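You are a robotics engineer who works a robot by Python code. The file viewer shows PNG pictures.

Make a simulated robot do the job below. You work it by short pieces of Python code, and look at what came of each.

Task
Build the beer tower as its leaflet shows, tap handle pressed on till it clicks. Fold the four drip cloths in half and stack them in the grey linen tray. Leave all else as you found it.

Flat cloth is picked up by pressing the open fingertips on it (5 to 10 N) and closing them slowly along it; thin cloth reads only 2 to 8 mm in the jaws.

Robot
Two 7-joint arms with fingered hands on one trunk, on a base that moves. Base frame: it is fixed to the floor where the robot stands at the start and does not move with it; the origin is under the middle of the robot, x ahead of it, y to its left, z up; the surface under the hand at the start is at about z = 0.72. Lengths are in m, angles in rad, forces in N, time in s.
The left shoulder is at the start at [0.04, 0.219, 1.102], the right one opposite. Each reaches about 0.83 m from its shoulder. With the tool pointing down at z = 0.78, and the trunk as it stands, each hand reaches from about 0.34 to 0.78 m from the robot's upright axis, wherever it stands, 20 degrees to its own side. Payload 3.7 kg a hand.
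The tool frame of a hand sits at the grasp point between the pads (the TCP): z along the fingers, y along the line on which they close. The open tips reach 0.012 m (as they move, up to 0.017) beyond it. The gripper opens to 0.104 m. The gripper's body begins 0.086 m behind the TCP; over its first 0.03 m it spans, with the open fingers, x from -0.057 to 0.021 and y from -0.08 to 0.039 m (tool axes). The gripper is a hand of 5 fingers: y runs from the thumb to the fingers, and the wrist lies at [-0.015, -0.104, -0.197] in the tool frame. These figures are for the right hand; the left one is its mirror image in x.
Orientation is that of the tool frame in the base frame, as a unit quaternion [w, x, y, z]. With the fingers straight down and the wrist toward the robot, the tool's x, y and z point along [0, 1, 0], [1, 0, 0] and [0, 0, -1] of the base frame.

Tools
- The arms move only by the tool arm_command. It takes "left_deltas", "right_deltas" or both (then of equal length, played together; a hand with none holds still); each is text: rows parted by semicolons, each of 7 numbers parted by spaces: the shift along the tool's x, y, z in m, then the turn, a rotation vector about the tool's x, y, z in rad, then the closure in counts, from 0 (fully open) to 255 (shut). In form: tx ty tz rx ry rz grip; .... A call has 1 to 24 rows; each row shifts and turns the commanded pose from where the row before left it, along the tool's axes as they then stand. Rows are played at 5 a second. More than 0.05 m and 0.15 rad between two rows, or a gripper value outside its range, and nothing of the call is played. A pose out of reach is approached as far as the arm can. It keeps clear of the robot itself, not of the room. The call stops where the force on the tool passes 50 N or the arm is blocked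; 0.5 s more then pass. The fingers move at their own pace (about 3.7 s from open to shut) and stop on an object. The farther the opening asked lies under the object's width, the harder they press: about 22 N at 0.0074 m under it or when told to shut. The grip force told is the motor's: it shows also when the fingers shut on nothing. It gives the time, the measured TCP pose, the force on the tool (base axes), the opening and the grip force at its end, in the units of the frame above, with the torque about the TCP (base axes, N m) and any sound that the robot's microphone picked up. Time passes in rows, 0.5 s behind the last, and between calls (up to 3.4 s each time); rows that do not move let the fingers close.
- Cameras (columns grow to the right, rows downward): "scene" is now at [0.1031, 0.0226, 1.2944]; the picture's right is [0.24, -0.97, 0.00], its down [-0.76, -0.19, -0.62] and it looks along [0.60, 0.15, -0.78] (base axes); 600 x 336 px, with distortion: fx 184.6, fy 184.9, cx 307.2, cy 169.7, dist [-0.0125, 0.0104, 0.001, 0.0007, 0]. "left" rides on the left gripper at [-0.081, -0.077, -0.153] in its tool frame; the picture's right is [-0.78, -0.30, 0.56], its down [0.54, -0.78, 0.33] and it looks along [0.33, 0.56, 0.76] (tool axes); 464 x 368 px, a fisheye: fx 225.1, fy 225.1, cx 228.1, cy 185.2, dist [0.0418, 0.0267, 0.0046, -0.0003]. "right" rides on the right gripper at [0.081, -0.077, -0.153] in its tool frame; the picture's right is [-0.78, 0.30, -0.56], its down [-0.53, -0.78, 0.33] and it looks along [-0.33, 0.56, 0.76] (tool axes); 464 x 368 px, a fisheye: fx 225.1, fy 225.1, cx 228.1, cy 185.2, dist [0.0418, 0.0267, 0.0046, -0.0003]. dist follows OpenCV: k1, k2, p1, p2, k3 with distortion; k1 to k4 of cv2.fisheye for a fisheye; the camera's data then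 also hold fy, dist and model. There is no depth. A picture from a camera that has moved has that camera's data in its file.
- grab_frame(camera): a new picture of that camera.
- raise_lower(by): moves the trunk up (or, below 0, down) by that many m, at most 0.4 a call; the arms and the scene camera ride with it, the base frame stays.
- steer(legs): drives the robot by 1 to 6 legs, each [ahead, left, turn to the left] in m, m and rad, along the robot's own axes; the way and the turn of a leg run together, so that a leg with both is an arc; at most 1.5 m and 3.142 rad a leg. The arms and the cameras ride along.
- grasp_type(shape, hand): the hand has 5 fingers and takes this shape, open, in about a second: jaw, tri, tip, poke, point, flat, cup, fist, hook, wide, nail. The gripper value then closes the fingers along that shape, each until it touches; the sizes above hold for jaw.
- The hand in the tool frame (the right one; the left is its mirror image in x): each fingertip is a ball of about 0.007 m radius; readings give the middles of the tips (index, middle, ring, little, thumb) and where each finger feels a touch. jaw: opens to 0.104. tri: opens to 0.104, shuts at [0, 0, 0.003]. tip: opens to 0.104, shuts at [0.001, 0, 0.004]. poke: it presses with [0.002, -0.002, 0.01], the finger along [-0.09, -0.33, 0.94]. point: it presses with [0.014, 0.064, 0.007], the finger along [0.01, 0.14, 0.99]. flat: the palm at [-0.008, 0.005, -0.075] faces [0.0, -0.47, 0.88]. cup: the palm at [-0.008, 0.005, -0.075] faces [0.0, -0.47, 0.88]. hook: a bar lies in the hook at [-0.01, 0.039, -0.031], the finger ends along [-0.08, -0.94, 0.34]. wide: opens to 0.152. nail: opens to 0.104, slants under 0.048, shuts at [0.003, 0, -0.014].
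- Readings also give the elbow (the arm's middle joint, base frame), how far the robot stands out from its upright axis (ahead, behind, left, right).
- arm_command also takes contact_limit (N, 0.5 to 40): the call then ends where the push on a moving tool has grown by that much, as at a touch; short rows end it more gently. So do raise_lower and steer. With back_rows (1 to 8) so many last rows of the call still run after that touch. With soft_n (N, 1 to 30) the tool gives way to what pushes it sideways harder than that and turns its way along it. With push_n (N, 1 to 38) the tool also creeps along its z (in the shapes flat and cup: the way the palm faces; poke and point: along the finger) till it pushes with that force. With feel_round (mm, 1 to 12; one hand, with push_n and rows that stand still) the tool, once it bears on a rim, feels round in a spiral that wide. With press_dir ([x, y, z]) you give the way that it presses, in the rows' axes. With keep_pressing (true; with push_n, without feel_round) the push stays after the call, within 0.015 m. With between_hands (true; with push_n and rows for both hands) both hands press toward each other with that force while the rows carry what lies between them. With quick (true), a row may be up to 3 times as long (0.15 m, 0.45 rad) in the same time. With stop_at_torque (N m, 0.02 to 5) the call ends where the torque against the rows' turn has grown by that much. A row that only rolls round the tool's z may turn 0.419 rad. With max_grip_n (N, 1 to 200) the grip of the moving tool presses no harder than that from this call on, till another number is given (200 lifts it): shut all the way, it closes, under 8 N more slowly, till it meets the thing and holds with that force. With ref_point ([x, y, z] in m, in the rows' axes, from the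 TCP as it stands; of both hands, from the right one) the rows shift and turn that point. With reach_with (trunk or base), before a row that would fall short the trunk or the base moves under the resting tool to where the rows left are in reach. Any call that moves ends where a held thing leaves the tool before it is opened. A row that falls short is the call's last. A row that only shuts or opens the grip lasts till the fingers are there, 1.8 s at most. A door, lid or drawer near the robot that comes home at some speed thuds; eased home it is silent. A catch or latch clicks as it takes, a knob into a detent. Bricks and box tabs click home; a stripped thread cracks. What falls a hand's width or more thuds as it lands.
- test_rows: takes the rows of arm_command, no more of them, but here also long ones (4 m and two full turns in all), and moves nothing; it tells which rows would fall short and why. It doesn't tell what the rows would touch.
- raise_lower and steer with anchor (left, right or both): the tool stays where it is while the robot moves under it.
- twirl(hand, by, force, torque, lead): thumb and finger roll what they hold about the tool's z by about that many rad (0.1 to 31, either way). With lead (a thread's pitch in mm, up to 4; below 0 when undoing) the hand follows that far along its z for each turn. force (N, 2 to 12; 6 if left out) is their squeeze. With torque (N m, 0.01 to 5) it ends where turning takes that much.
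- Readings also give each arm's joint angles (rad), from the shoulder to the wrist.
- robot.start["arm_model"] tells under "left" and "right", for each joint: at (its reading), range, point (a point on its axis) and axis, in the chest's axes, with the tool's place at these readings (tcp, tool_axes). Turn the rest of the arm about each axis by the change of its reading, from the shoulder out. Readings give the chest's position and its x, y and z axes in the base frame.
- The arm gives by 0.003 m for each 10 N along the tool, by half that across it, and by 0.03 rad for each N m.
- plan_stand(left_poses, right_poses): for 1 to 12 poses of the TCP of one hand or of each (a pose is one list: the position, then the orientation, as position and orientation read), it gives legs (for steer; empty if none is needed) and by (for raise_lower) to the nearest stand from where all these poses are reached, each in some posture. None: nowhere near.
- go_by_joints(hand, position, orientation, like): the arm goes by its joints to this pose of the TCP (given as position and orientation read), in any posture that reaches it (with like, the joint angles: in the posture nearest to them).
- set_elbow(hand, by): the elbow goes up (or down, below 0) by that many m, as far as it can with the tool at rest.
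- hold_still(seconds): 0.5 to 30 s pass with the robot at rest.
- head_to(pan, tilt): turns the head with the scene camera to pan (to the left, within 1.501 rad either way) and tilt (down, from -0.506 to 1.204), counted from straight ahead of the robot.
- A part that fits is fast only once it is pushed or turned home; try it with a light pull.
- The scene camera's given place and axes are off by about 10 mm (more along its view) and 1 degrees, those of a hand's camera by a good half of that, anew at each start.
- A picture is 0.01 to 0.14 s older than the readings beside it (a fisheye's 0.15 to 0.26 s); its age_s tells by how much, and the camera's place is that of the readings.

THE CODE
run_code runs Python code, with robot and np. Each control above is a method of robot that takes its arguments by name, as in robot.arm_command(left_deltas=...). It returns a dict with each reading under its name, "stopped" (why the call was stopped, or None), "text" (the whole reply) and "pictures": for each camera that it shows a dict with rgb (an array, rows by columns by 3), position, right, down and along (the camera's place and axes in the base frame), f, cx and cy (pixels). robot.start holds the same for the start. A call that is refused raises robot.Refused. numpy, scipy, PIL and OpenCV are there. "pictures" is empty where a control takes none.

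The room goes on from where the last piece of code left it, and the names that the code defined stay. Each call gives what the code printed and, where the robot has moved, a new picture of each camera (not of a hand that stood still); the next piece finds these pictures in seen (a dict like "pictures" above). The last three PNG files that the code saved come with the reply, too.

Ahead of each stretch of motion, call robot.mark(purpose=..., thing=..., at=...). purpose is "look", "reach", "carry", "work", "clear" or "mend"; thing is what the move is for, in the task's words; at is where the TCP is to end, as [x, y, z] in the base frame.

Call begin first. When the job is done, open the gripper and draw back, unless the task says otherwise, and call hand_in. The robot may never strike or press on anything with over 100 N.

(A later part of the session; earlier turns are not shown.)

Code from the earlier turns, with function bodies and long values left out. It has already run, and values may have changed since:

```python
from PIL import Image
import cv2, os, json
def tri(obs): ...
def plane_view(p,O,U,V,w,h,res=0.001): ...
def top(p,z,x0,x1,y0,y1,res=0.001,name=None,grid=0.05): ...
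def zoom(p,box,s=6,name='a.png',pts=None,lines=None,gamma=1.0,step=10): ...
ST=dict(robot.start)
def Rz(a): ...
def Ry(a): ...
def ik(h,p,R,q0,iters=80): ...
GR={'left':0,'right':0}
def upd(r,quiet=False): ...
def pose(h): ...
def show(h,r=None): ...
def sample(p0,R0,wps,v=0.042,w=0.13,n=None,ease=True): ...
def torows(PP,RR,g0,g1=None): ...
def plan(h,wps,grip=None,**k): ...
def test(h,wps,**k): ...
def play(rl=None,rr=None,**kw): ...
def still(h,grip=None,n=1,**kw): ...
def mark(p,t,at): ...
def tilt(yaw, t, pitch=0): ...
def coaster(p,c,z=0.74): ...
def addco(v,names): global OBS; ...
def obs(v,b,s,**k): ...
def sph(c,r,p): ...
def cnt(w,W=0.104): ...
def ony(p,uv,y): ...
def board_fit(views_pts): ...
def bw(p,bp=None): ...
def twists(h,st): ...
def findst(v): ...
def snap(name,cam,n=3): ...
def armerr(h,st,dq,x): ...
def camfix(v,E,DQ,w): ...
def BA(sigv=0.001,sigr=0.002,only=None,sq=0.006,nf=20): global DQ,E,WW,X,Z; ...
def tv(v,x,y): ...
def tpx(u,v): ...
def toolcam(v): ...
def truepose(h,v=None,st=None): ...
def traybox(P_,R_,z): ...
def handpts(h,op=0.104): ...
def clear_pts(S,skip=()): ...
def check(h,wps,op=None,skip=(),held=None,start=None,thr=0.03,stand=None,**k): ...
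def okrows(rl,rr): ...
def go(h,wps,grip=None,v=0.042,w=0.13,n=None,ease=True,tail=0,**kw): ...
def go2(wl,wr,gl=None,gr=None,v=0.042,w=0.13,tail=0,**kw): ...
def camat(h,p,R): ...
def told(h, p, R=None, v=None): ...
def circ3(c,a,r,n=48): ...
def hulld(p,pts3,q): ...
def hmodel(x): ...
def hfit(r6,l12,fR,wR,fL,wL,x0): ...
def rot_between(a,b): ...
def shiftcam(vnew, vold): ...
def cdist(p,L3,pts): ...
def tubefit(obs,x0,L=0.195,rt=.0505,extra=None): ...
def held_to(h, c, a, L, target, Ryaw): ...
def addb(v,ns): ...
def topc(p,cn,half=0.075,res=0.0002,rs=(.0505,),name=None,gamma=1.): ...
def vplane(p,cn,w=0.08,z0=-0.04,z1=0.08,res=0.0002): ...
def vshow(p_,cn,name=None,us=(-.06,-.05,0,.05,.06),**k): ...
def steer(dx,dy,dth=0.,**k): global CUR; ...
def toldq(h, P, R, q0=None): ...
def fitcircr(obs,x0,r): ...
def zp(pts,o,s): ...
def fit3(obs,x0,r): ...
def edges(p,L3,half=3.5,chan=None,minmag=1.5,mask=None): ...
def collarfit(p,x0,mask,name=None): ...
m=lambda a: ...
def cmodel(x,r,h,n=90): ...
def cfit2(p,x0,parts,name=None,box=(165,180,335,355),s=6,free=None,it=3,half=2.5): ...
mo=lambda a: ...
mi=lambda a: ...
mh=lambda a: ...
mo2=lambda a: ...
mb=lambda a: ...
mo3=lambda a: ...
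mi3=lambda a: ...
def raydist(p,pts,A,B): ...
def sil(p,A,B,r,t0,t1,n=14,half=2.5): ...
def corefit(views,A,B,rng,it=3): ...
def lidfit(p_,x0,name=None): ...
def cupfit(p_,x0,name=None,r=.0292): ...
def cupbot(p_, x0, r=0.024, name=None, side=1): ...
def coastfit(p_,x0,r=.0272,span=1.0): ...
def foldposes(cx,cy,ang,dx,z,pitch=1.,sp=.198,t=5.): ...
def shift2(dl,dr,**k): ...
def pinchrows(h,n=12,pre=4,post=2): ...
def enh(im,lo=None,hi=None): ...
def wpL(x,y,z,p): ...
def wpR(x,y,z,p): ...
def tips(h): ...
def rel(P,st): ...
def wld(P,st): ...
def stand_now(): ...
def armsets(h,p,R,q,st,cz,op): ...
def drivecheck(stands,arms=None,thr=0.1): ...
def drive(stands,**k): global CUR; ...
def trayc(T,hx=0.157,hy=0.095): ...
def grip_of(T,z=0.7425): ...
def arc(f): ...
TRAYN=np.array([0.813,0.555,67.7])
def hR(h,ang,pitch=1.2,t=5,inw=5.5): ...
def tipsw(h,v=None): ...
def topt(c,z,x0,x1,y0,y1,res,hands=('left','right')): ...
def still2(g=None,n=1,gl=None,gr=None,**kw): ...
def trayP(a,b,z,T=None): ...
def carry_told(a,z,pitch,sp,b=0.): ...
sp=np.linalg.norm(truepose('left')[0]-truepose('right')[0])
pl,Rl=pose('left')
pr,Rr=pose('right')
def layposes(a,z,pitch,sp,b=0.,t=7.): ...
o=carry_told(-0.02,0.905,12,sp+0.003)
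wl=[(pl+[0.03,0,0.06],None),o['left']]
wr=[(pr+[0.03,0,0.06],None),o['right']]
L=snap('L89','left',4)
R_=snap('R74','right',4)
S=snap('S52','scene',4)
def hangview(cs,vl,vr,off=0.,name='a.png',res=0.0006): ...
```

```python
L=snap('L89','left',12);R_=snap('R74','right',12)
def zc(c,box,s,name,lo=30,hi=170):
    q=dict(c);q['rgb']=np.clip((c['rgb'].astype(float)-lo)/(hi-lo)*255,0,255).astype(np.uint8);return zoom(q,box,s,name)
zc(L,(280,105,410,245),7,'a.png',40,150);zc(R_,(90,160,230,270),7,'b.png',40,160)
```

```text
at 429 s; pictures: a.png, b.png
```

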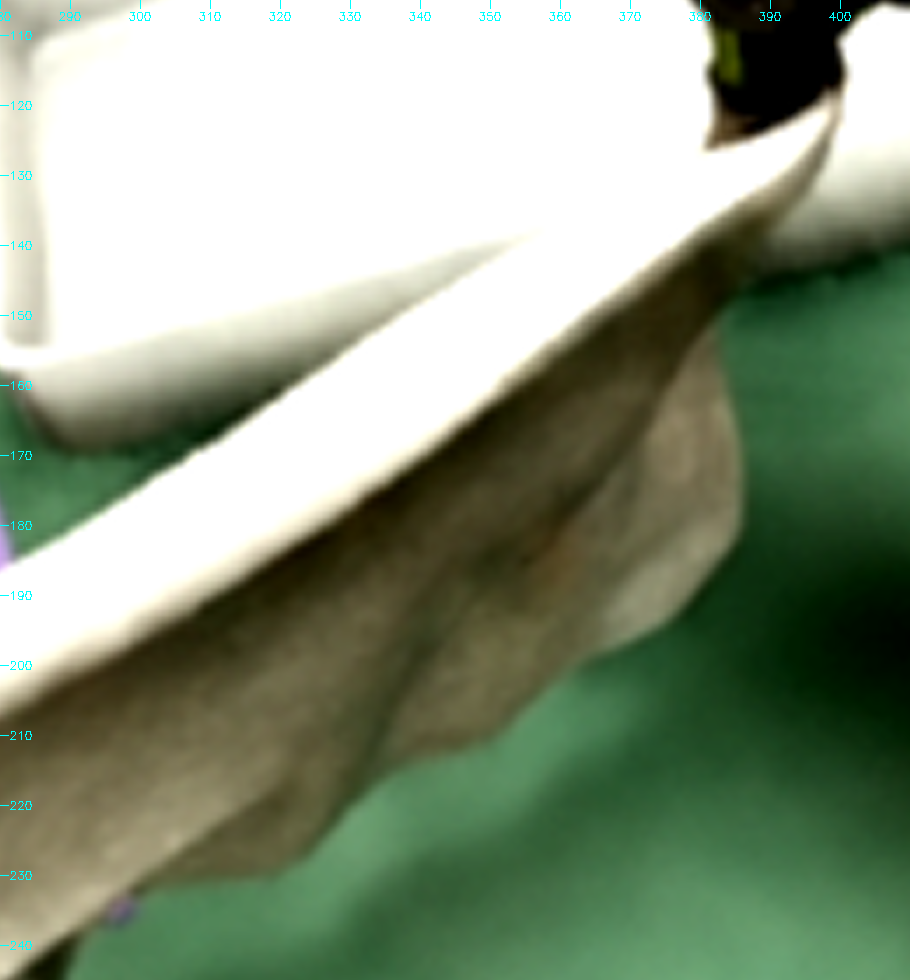

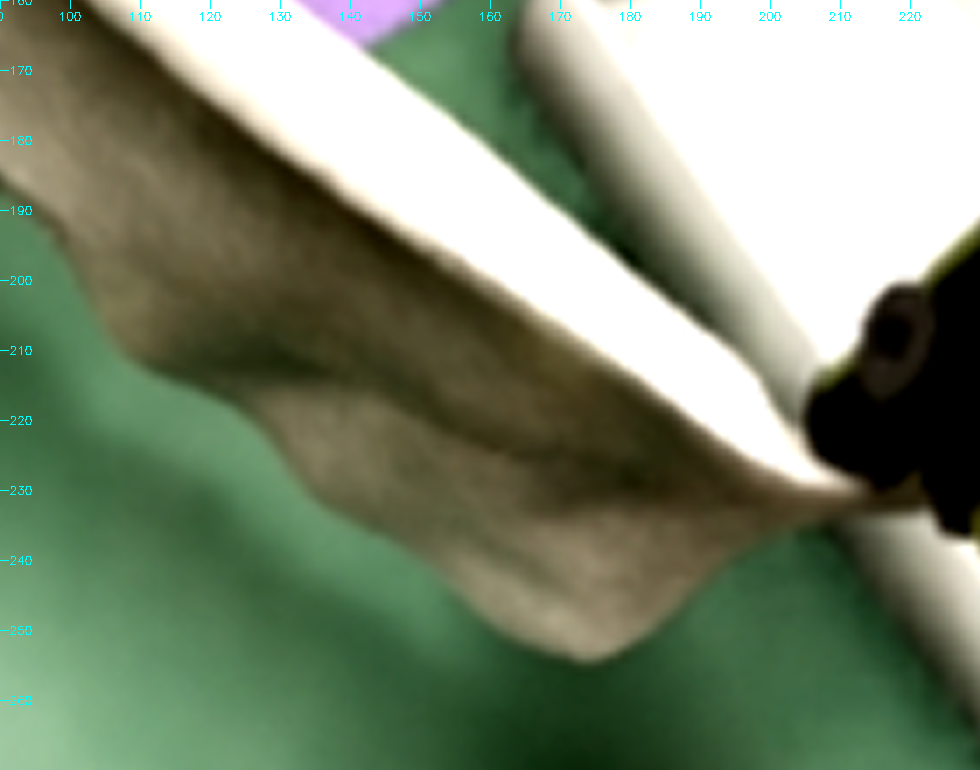

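```python
r=upd(robot.hold_still(seconds=4));show('left');show('right')
L2=snap('L90','left',6);R2=snap('R75','right',6);S2=snap('S53','scene',6)
Image.fromarray(np.vstack([hangview([L,R_,S],'L89','R74',0.0,None),hangview([L2,R2,S2],'L90','R75',0.0,None)])).save('a.png')
```

```text
left p [0.5895 0.7901 0.9082] F [0.2, -1.1, 0.7] T [-0.03, 0.09, -0.05] open 0.0 gf 12.5 elbow [0.2401, 1.0139, 0.9759] q [0.712, 0.197, -0.726, 1.576, 0.105, -1.269, 0.777] t 433.4
right p [0.6086 0.6172 0.9043] F [-0.5, 1.7, -0.4] T [-0.01, -0.08, -0.07] open 0.0022 gf 13.3 elbow [0.2329, 0.405, 0.9998] q [0.747, 0.433, -0.674, 1.52, 0.515, -1.059, 0.466] t 433.4
at 433 s; pictures: scene, a.png
```

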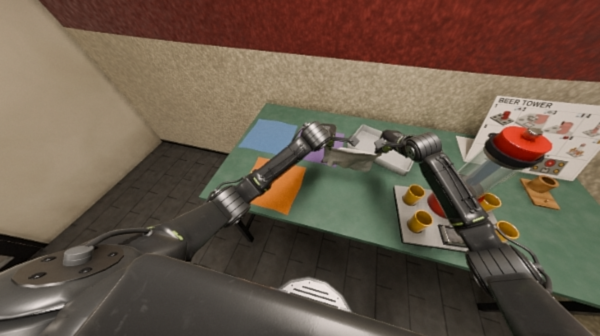

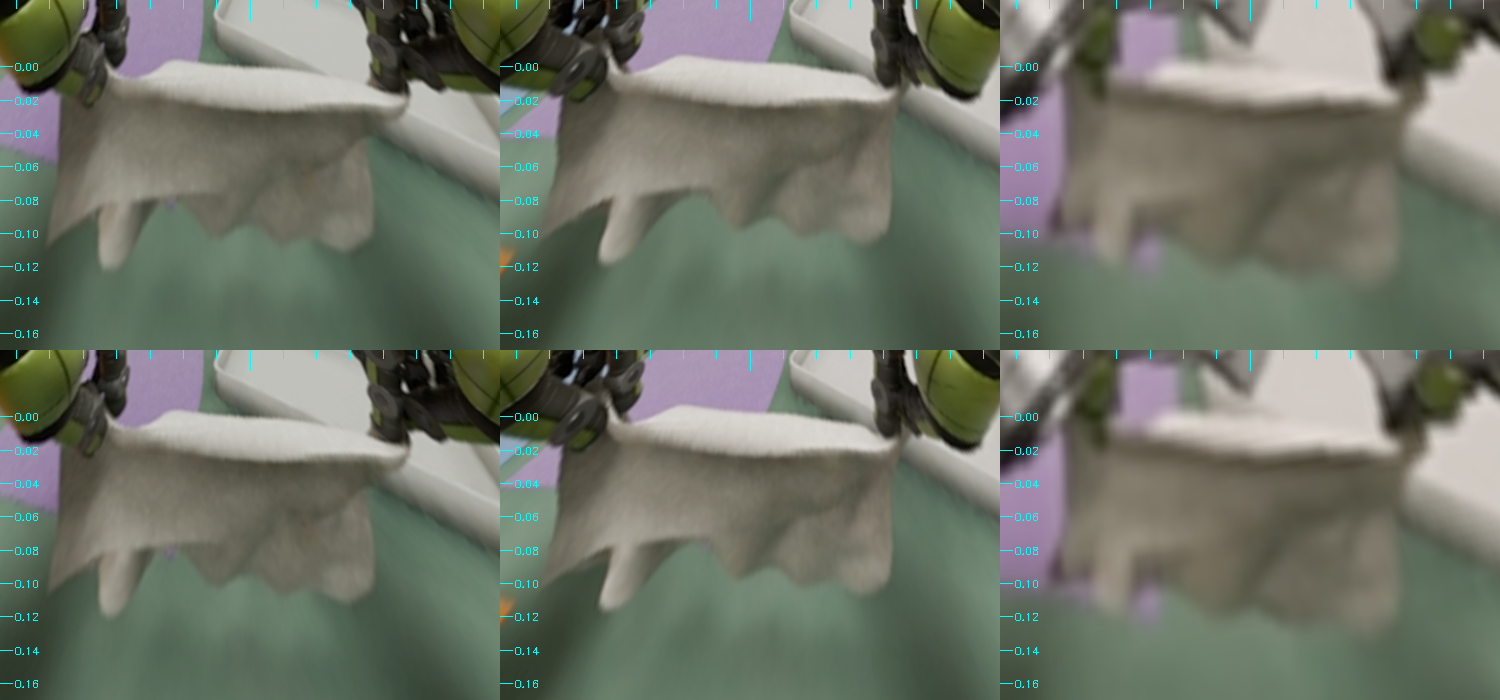

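```python
sp=np.linalg.norm(truepose('left')[0]-truepose('right')[0]);print(sp)
def tab(x,z,pitch,yc=0.738,ang=0,sp_=None,t=7):
    o={}
    for h,s in(('left',1),('right',-1)):
        o[h]=toldq(h,np.array([x,yc,z])+Rz(ang)@[0,s*(sp_ or sp)/2,0],Rz(ang)@Ry(-pitch)@hR(h,0,0,t))
    return o
K=[tab(0.43,0.875,10),tab(0.385,0.845,8),tab(0.39,0.822,4),tab(0.43,0.805,-4),tab(0.475,0.775,-12),tab(0.51,0.746,-18)]
wl=[k['left'] for k in K];wr=[k['right'] for k in K]
check('left',wl);check('right',wr,thr=0.06)
mark('mend','white drip cloth',[0.51,0.738,0.746])
r=go2(wl,wr,v=0.022,tail=1)
L=snap('L91','left',4);R_=snap('R76','right',4);S=snap('S54','scene',4)
a=top(L,0.726,0.31,0.58,0.58,0.90,0.0006);b=top(R_,0.726,0.31,0.58,0.58,0.90,0.0006);c=top(S,0.726,0.31,0.58,0.58,0.90,0.0006)
Image.fromarray(np.hstack([a,b,c])).save('a.png')
Image.fromarray(np.hstack([L['rgb'],R_['rgb']]).astype(np.uint8)).resize((1392,552)).save('b.png')
```

```text
0.18080967957982913
left n 20 ik err 0.0 q [ 0.74  0.33 -0.95  1.26  0.66 -1.18  0.68] elbow [0.24  1.05  0.986] {'hand-table': (0.01, 20)}
right n 21 ik err 0.0 q [ 0.74  0.35 -0.95  1.26  0.69 -1.18  0.66] elbow [0.237 0.43  0.987] {'hand-table': (0.009, 21)}
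left p [0.5102 0.8239 0.7474] F [0.0, -1.7, 0.8] T [0.13, 0.04, 0.0] open 0.0 gf 13.4 elbow [0.218, 1.0261, 0.961] q [0.625, 0.234, -0.721, 1.269, 0.51, -1.264, 0.553] t 438.0
right p [0.5108 0.6501 0.7458] F [-0.3, 0.5, 0.3] T [0.09, -0.02, -0.01] open 0.0022 gf 13.3 elbow [0.2169, 0.4548, 0.965] q [0.635, 0.271, -0.73, 1.262, 0.55, -1.255, 0.532] t 438.0
    left joints allow a turn about the tool's z of: [1.222, -1.396]
    right joints allow a turn about the tool's z of: [1.396, -1.222]
at 438 s; pictures: scene, right, left, a.png, b.png
```

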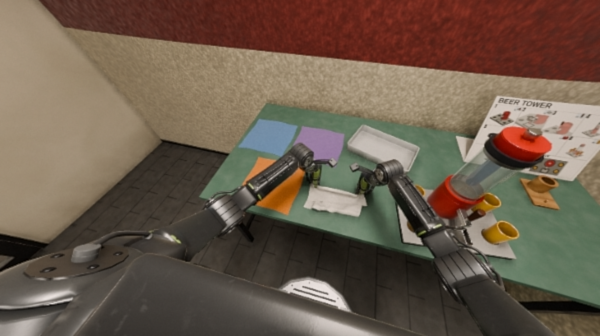

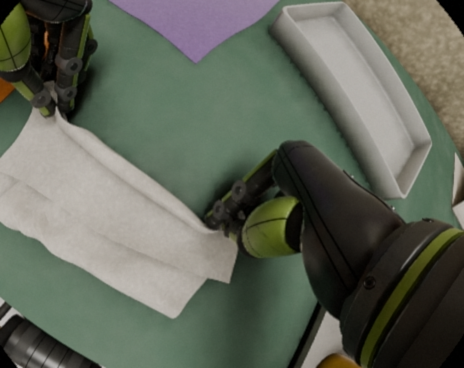

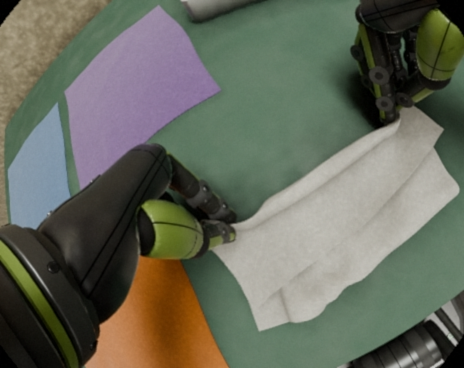

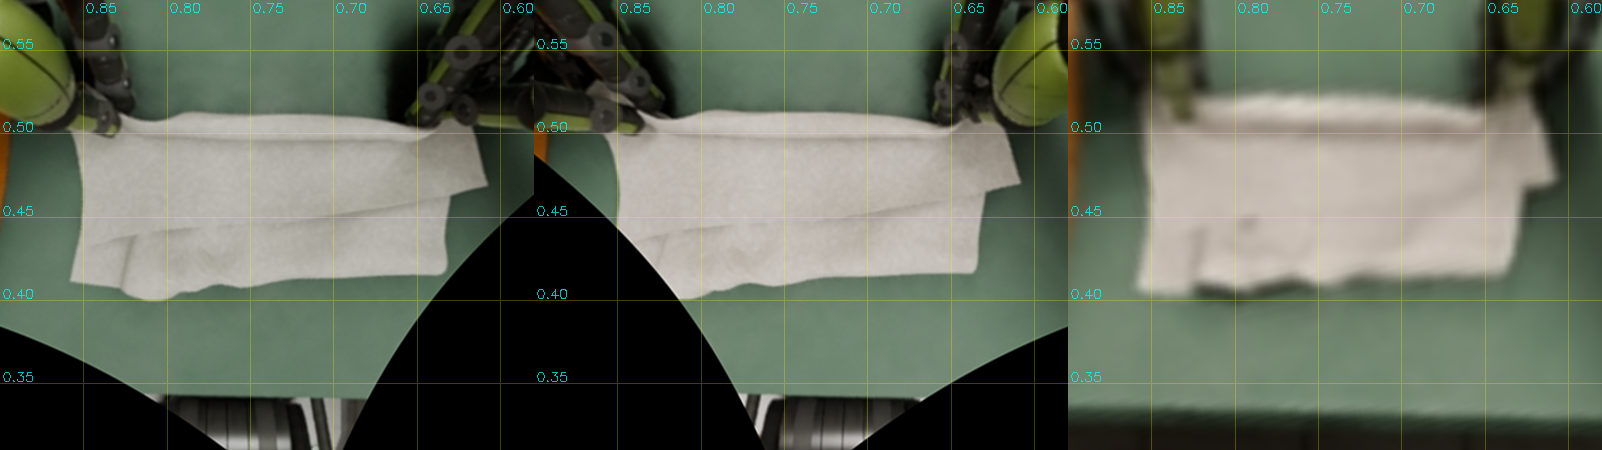

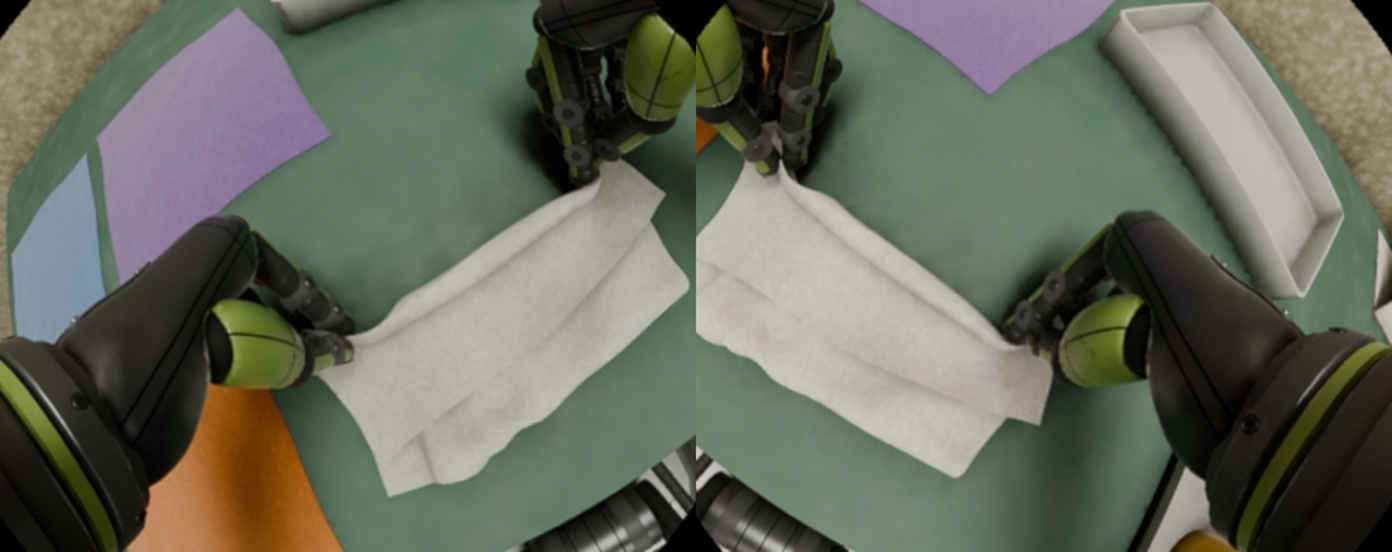

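```python
pl,Rl=pose('left');pr,Rr=pose('right');print(pl,pr,GR,stand_now(),ST['time_s'])
mark('clear','white drip cloth',(pl+pr)/2+[-0.03,0,0.07])
g=cnt(0.04)
r=go2([(pl+[0.014,0,0.004],None)],[(pr+[0.014,0,0.004],None)],gl=g,gr=g,tail=3)
o=tab(0.46,0.815,0,yc=0.738,sp_=0.20)
r=go2([(pose('left')[0]+[0.003,0,0.035],None),o['left']],[(pose('right')[0]+[0.003,0,0.035],None),o['right']],v=0.03,tail=1)
L=snap('L92','left',5);R_=snap('R77','right',5);S=snap('S55','scene',4)
a=top(L,0.724,0.36,0.58,0.58,0.90,0.0004);b=top(R_,0.724,0.36,0.58,0.58,0.90,0.0004)
Image.fromarray(np.hstack([a,b])).save('a.png')
Image.fromarray(np.hstack([L['rgb'],R_['rgb']]).astype(np.uint8)).resize((1392,552)).save('b.png')
```

```text
[0.5102 0.8239 0.7474] [0.5108 0.6501 0.7458] {'left': 255, 'right': 255} (-0.0181, 0.7479, np.float64(0.057295779513082325)) 438.0
left p [0.5243 0.8245 0.7511] F [0.4, -0.6, 1.0] T [0.14, 0.07, -0.01] open 0.038 gf 0.0 elbow [0.2282, 1.0201, 0.9679] q [0.665, 0.215, -0.716, 1.206, 0.52, -1.253, 0.529] t 439.1
right p [0.5251 0.6493 0.7494] F [-0.2, -0.2, 0.1] T [0.04, -0.03, -0.01] open 0.04 gf 0.0 elbow [0.2269, 0.4609, 0.971] q [0.674, 0.25, -0.724, 1.199, 0.562, -1.246, 0.504] t 439.1
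    left_mean force: [0.5, -0.78, 0.7]
    right_mean force: [-0.06, 0.04, 0.03]
    left joints allow a turn about the tool's z of: [1.047, -1.222]
    right joints allow a turn about the tool's z of: [1.222, -1.047]
left p [0.4597 0.8325 0.817 ] F [0.2, -0.1, 0.6] T [0.05, 0.05, 0.0] open 0.0387 gf 0.0 elbow [0.156, 1.0858, 0.9411] q [0.415, 0.431, -0.728, 1.874, 0.276, -1.295, 0.754] t 441.0
right p [0.4603 0.64   0.8155] F [0.0, 0.1, 0.3] T [-0.02, 0.02, -0.02] open 0.0408 gf 0.0 elbow [0.151, 0.391, 0.9471] q [0.415, 0.483, -0.723, 1.88, 0.312, -1.274, 0.766] t 441.0
    left joints allow a turn about the tool's z of: [3.665, -1.396]
    right joints allow a turn about the tool's z of: [1.396, -3.491]
at 441 s; pictures: scene, right, left, a.png, b.png
```

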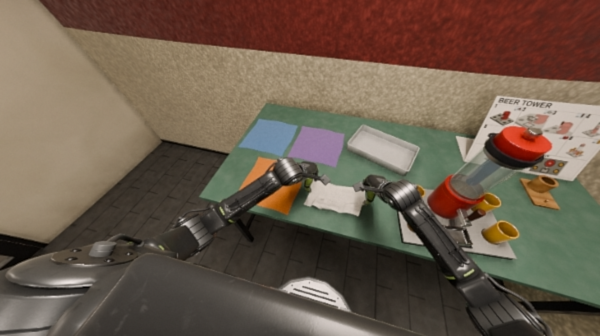

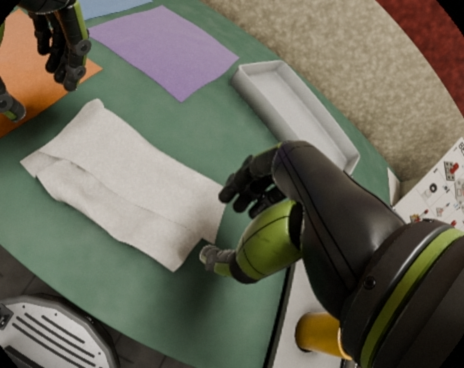

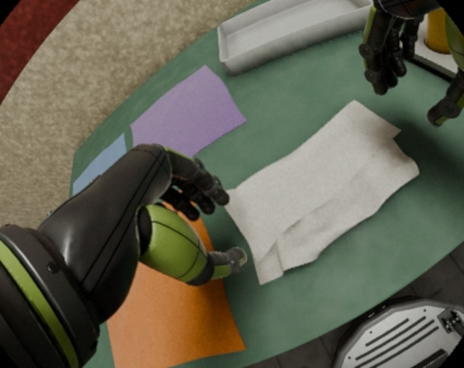

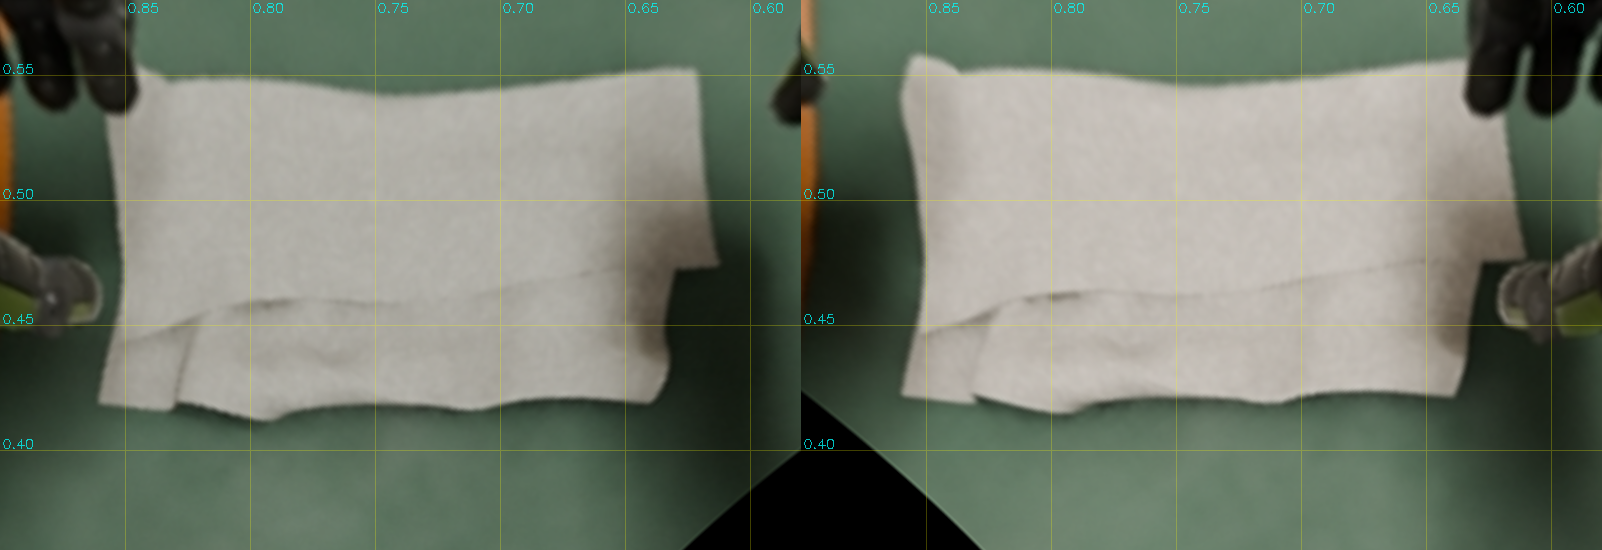

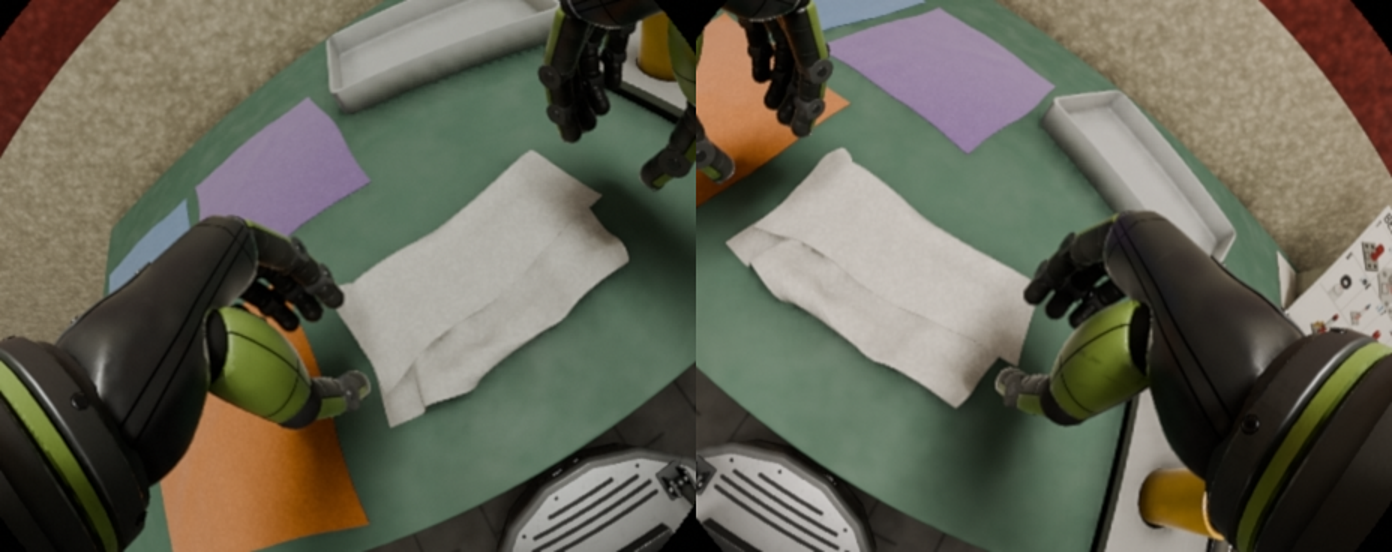

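```python
g=cnt(0.037)
PL,RL=toldq('left',np.array([0.437,0.8455,0.736]),hR('left',0,0.5,4));PR,RR=toldq('right',np.array([0.437,0.652,0.736]),hR('right',0,0.5,4))
PLa,RLa=toldq('left',np.array([0.439,0.840,0.7395]),hR('left',0,-5,4))
mark('mend','white drip cloth',(PL+PR)/2)
r=go2([(PLa+[0,0,0.02],RLa),(PLa,RLa)],[(PR+[0,0,0.04],RR),(PR+[0,0,0.018],RR)],gl=g,gr=g,v=0.02)
r=still('left',n=3,push_n=2)
L=snap('L93','left',3);R_=snap('R78','right',3)
a=topt(L,0.724,0.36,0.58,0.58,0.90,0.0004);b=topt(R_,0.724,0.36,0.58,0.58,0.90,0.0004)
Image.fromarray(np.hstack([a,b])).save('a.png')
```

```text
left p [0.4377 0.8348 0.7406] F [0.3, -0.2, 0.6] T [0.05, 0.08, -0.01] open 0.0372 gf 0.2 elbow [0.137, 1.075, 0.9278] q [0.342, 0.398, -0.789, 1.728, 0.192, -1.203, 0.752] t 442.6
right p [0.4369 0.653  0.7527] F [-0.3, 0.0, 0.0] T [0.0, -0.05, -0.03] open 0.0375 gf 0.0 elbow [0.126, 0.406, 0.9289] q [0.312, 0.436, -0.799, 1.799, 0.126, -1.164, 0.806] t 442.6
    left joints allow a turn about the tool's z of: [2.793, -1.571]
    right joints allow a turn about the tool's z of: [1.396, -3.665]
left p [0.4376 0.8344 0.7395] F [0.2, 0.0, 0.7] T [0.03, 0.06, -0.02] open 0.0372 gf 0.1 elbow [0.1358, 1.0749, 0.928] q [0.34, 0.396, -0.789, 1.726, 0.188, -1.199, 0.754] t 443.4
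    left_mean force: [0.18, -0.09, 0.71]
    right_mean force: [-0.2, 0.07, 0.13]
    left joints allow a turn about the tool's z of: [2.793, -1.571]
at 443 s; pictures: scene, right, left, a.png
```

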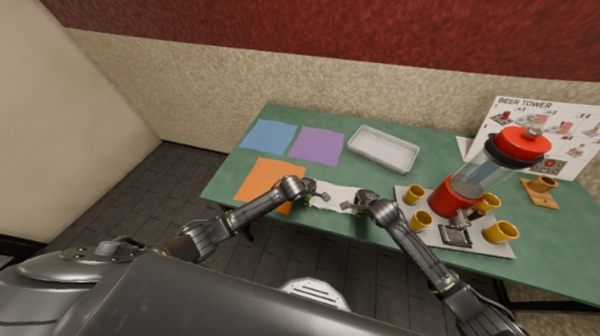

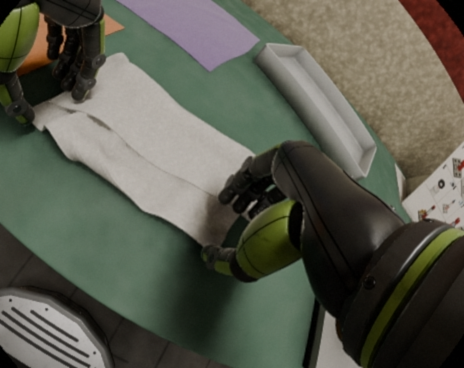

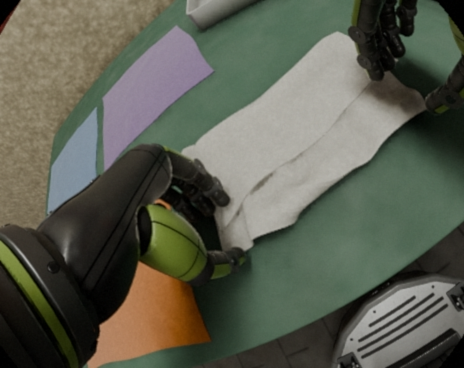

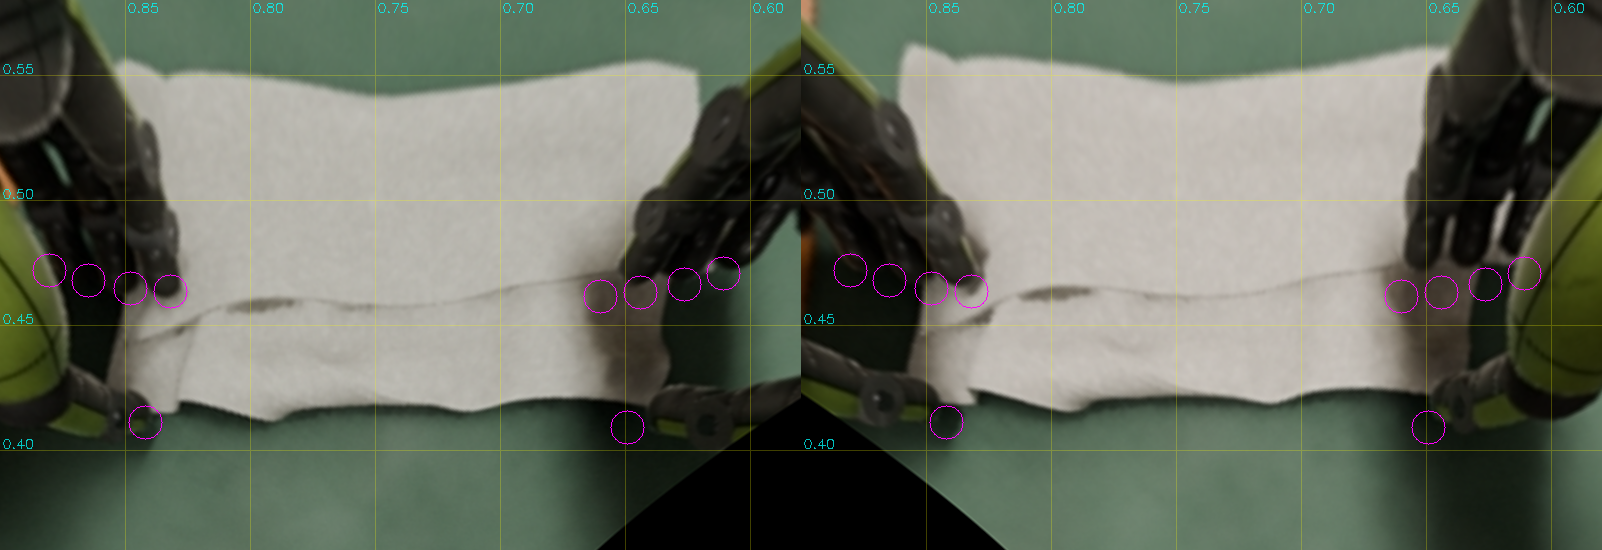

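```python
p,R=pose('left')
rows=['0 0 0 0 0 0 %d'%g]*3
d=R.T@np.array([0.005,0,0])
rows+=['%.5f %.5f %.5f 0 0 0 %d'%(*d,g)]*5
r=play(rl=rows,push_n=2);show('left',r)
L=snap('L94','left',3);R_=snap('R79','right',3)
a=topt(L,0.724,0.36,0.60,0.58,0.90,0.0004);b=topt(R_,0.724,0.36,0.60,0.58,0.90,0.0004)
Image.fromarray(np.hstack([a,b])).save('a.png')
```

```text
left p [0.4621 0.834  0.7357] F [-0.6, 0.1, 2.5] T [0.05, 0.06, -0.01] open 0.0367 gf 0.1 elbow [0.152, 1.0649, 0.9311] q [0.393, 0.363, -0.782, 1.625, 0.216, -1.162, 0.719] t 445.4
    left joints allow a turn about the tool's z of: [2.269, -1.571]
at 445 s; pictures: scene, left, a.png
```

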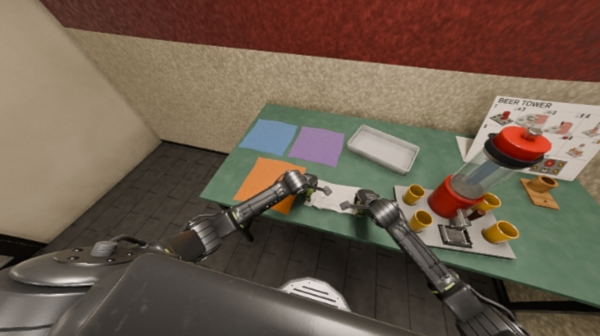

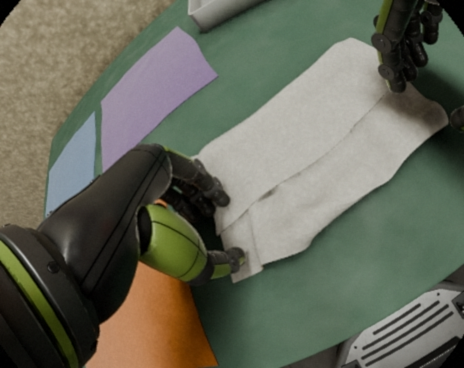

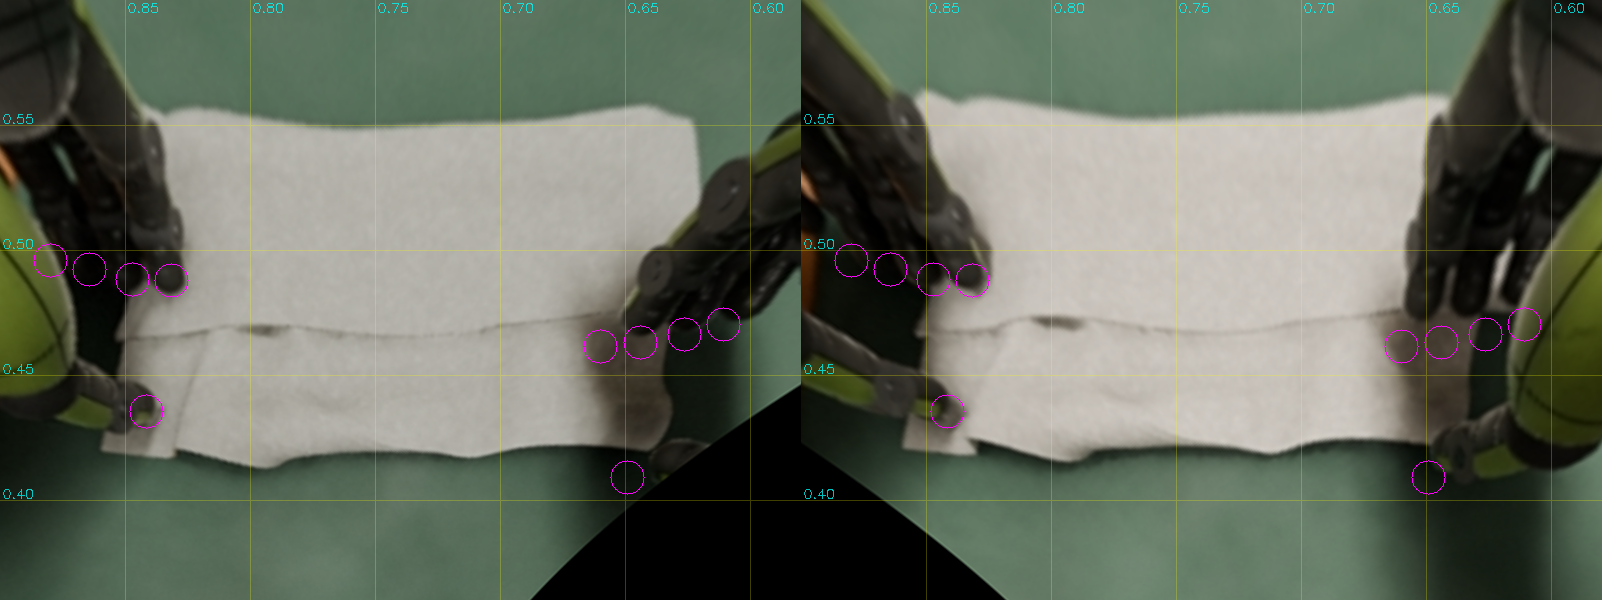

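```python
PL,RL=toldq('left',np.array([0.433,0.8415,0.7335]),hR('left',0,0.8,4));PR,RR=toldq('right',np.array([0.436,0.654,0.7345]),hR('right',0,0.8,4))
p,R=pose('left');pr=pose('right')[0]
mark('reach','white drip cloth',(PL+PR)/2)
r=go2([(p+[-0.002,0,0.011],R),(PL+[0,0,0.011],RL),(PL,RL)],[(PR+[0,0,0.012],RR),(PR,RR)],v=0.012)
r=still2(n=4,push_n=6)
L=snap('L95','left',3);R_=snap('R80','right',3)
a=topt(L,0.724,0.36,0.60,0.58,0.90,0.0004);b=topt(R_,0.724,0.36,0.60,0.58,0.90,0.0004)
Image.fromarray(np.hstack([a,b])).save('a.png')
```

```text
left p [0.4319 0.8363 0.735 ] F [0.3, 0.0, 1.0] T [0.03, 0.08, -0.02] open 0.0372 gf 0.3 elbow [0.1162, 1.081, 0.9229] q [0.269, 0.417, -0.784, 1.763, 0.093, -1.108, 0.791] t 447.0
right p [0.4362 0.6562 0.7345] F [-0.2, 0.1, 0.4] T [0.0, -0.05, -0.03] open 0.0375 gf 0.0 elbow [0.1239, 0.409, 0.9279] q [0.309, 0.428, -0.827, 1.745, 0.101, -1.11, 0.831] t 447.0
    left joints allow a turn about the tool's z of: [3.665, -1.222]
    right joints allow a turn about the tool's z of: [1.396, -3.491]
left p [0.4334 0.8362 0.7337] F [0.7, 1.2, 5.8] T [0.07, -0.08, 0.01] open 0.0367 gf 0.0 elbow [0.1148, 1.08, 0.923] q [0.265, 0.414, -0.784, 1.754, 0.077, -1.094, 0.796] t 448.3
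right p [0.4374 0.6567 0.7332] F [0.3, -1.6, 6.7] T [-0.09, -0.17, -0.09] open 0.038 gf 0.0 elbow [0.1242, 0.4099, 0.927] q [0.307, 0.422, -0.826, 1.735, 0.091, -1.098, 0.833] t 448.3
    left_mean force: [0.68, 0.67, 4.21]
    right_mean force: [0.03, -0.67, 4.28]
    right_touch: [-, -, -, -, [0.0, -0.0287, 0.0121]]
    left joints allow a turn about the tool's z of: [3.665, -1.222]
    right joints allow a turn about the tool's z of: [1.396, -3.491]
at 448 s; pictures: scene, right, left, a.png
```

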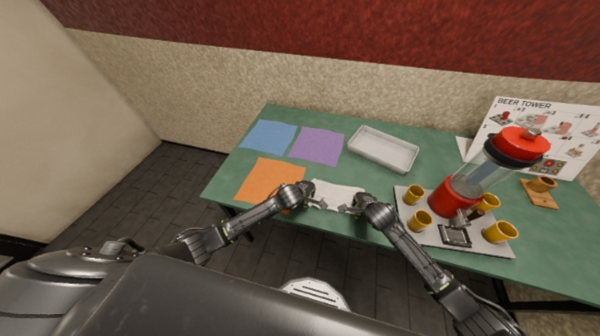

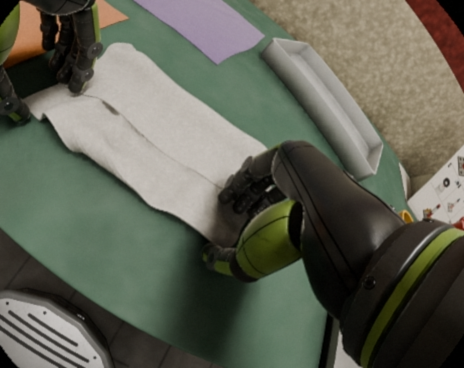

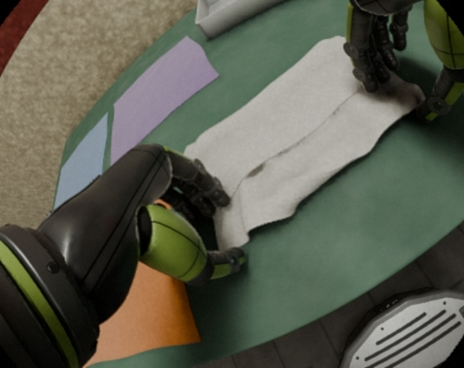

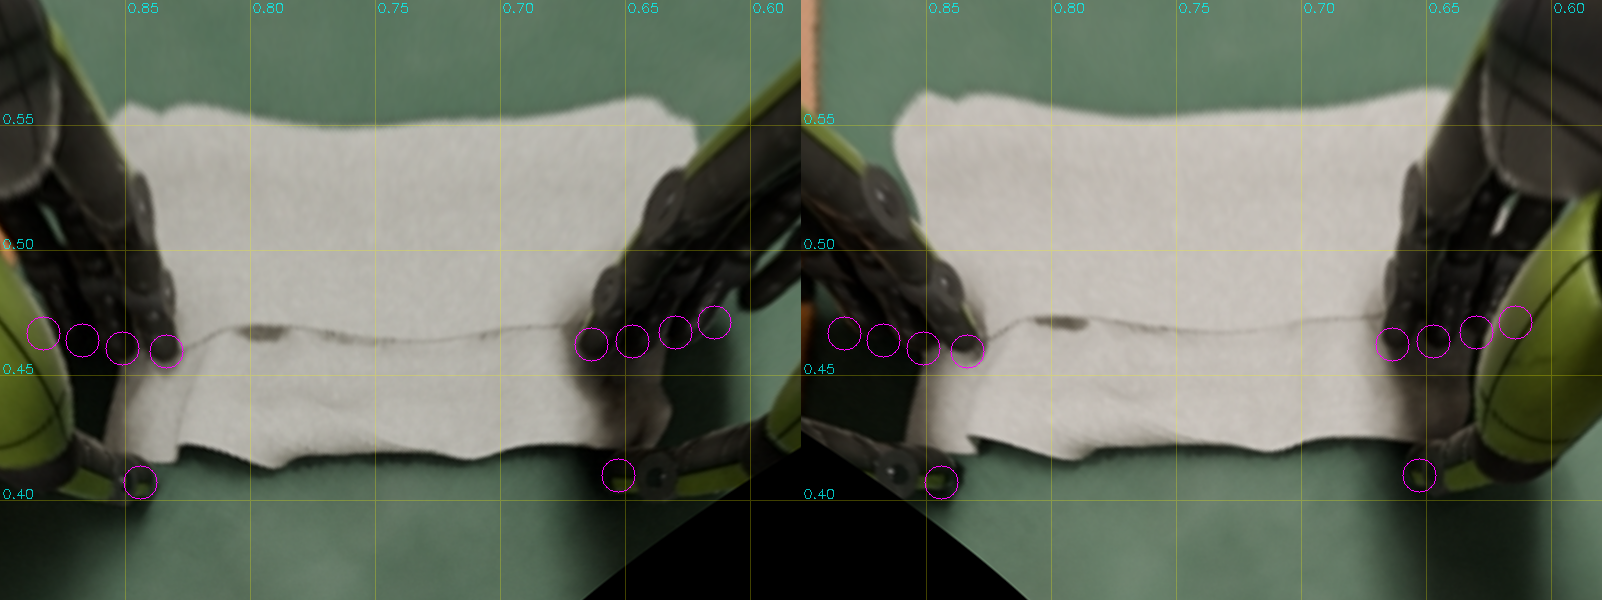

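```python
L=snap('L95','left',10);R_=snap('R80','right',10)
zc(R_,(10,50,130,140),9,'a.png',40,210);zc(L,(190,160,300,270),8,'b.png',40,210)
```

```text
at 448 s; pictures: a.png, b.png
```

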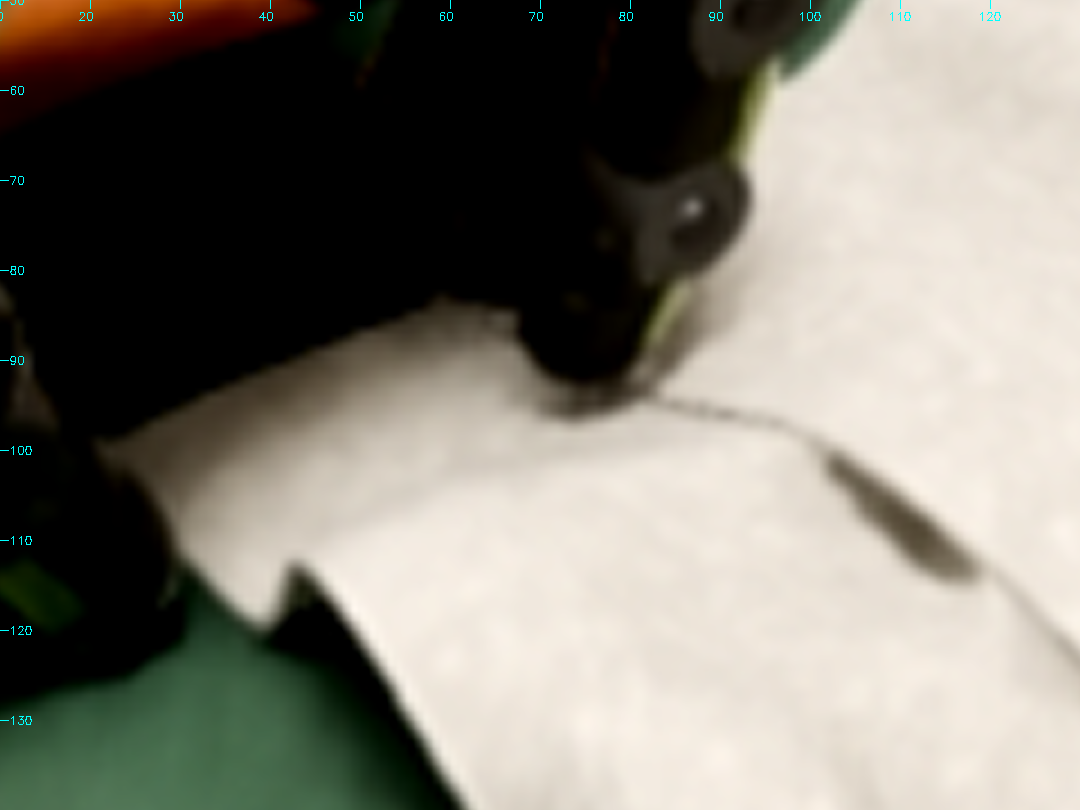

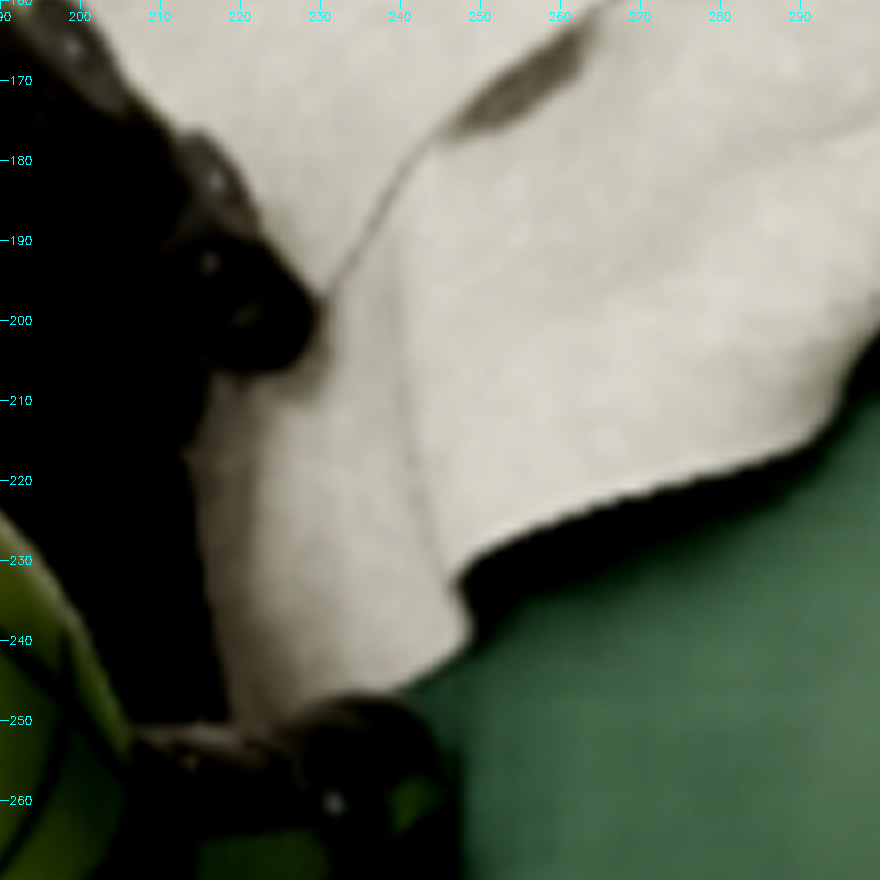

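```python
p,R=pose('left')
r=go('left',[(p+[-0.001,0,0.006],R),(p+[-0.007,0,0.005],R),(p+[-0.007,0,0.0005],R)],n=3,ease=False)
r=still2(n=3,push_n=6)
r=still2(255,n=7,push_n=6,max_grip_n=13)
L=snap('L96','left',3);R_=snap('R81','right',3)
Image.fromarray(np.hstack([L['rgb'],R_['rgb']]).astype(np.uint8)).resize((1392,552)).save('a.png')
zoom(R_,(10,50,130,140),8,'b.png',gamma=0.7);zoom(L,(330,50,450,150),8,'c.png',gamma=0.7)
```

```text
left p [0.4264 0.8358 0.7338] F [1.2, 0.1, 3.7] T [0.05, 0.0, -0.03] open 0.037 gf 0.1 elbow [0.11, 1.0808, 0.922] q [0.248, 0.419, -0.782, 1.777, 0.068, -1.103, 0.801] t 449.5
    right_touch: [-, -, -, -, [0.002, -0.0301, 0.0123]]
    left joints allow a turn about the tool's z of: [3.665, -1.222]
left p [0.4269 0.8356 0.7339] F [2.1, 0.0, 7.4] T [0.07, -0.09, -0.05] open 0.0365 gf 0.1 elbow [0.11, 1.0808, 0.922] q [0.246, 0.419, -0.782, 1.777, 0.063, -1.098, 0.803] t 450.5
right p [0.4369 0.6563 0.7339] F [-1.1, -2.6, 6.4] T [-0.06, -0.21, -0.09] open 0.0372 gf 0.2 elbow [0.1242, 0.4099, 0.927] q [0.305, 0.424, -0.826, 1.738, 0.087, -1.101, 0.834] t 450.5
    left_mean force: [1.74, -0.02, 5.4]
    right_mean force: [-0.94, -1.77, 6.38]
    left joints allow a turn about the tool's z of: [3.665, -1.222]
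    right joints allow a turn about the tool's z of: [1.396, -3.491]
left p [0.4269 0.8358 0.7324] F [2.2, -0.7, 5.8] T [0.1, -0.04, -0.03] open 0.0018 gf 13.5 elbow [0.1088, 1.0811, 0.921] q [0.246, 0.417, -0.782, 1.773, 0.063, -1.096, 0.801] t 454.1
right p [0.4382 0.6572 0.7342] F [0.9, -0.1, 6.7] T [0.02, -0.09, -0.03] open 0.0047 gf 12.8 elbow [0.1238, 0.4098, 0.928] q [0.307, 0.422, -0.824, 1.735, 0.094, -1.096, 0.831] t 454.1
    left_mean force: [2.24, -0.2, 5.2]
    right_mean force: [0.73, -0.17, 6.32]
    left joints allow a turn about the tool's z of: [3.665, -1.222]
    right joints allow a turn about the tool's z of: [1.396, -3.491]
at 454 s; pictures: scene, right, left, a.png, b.png, c.png
```

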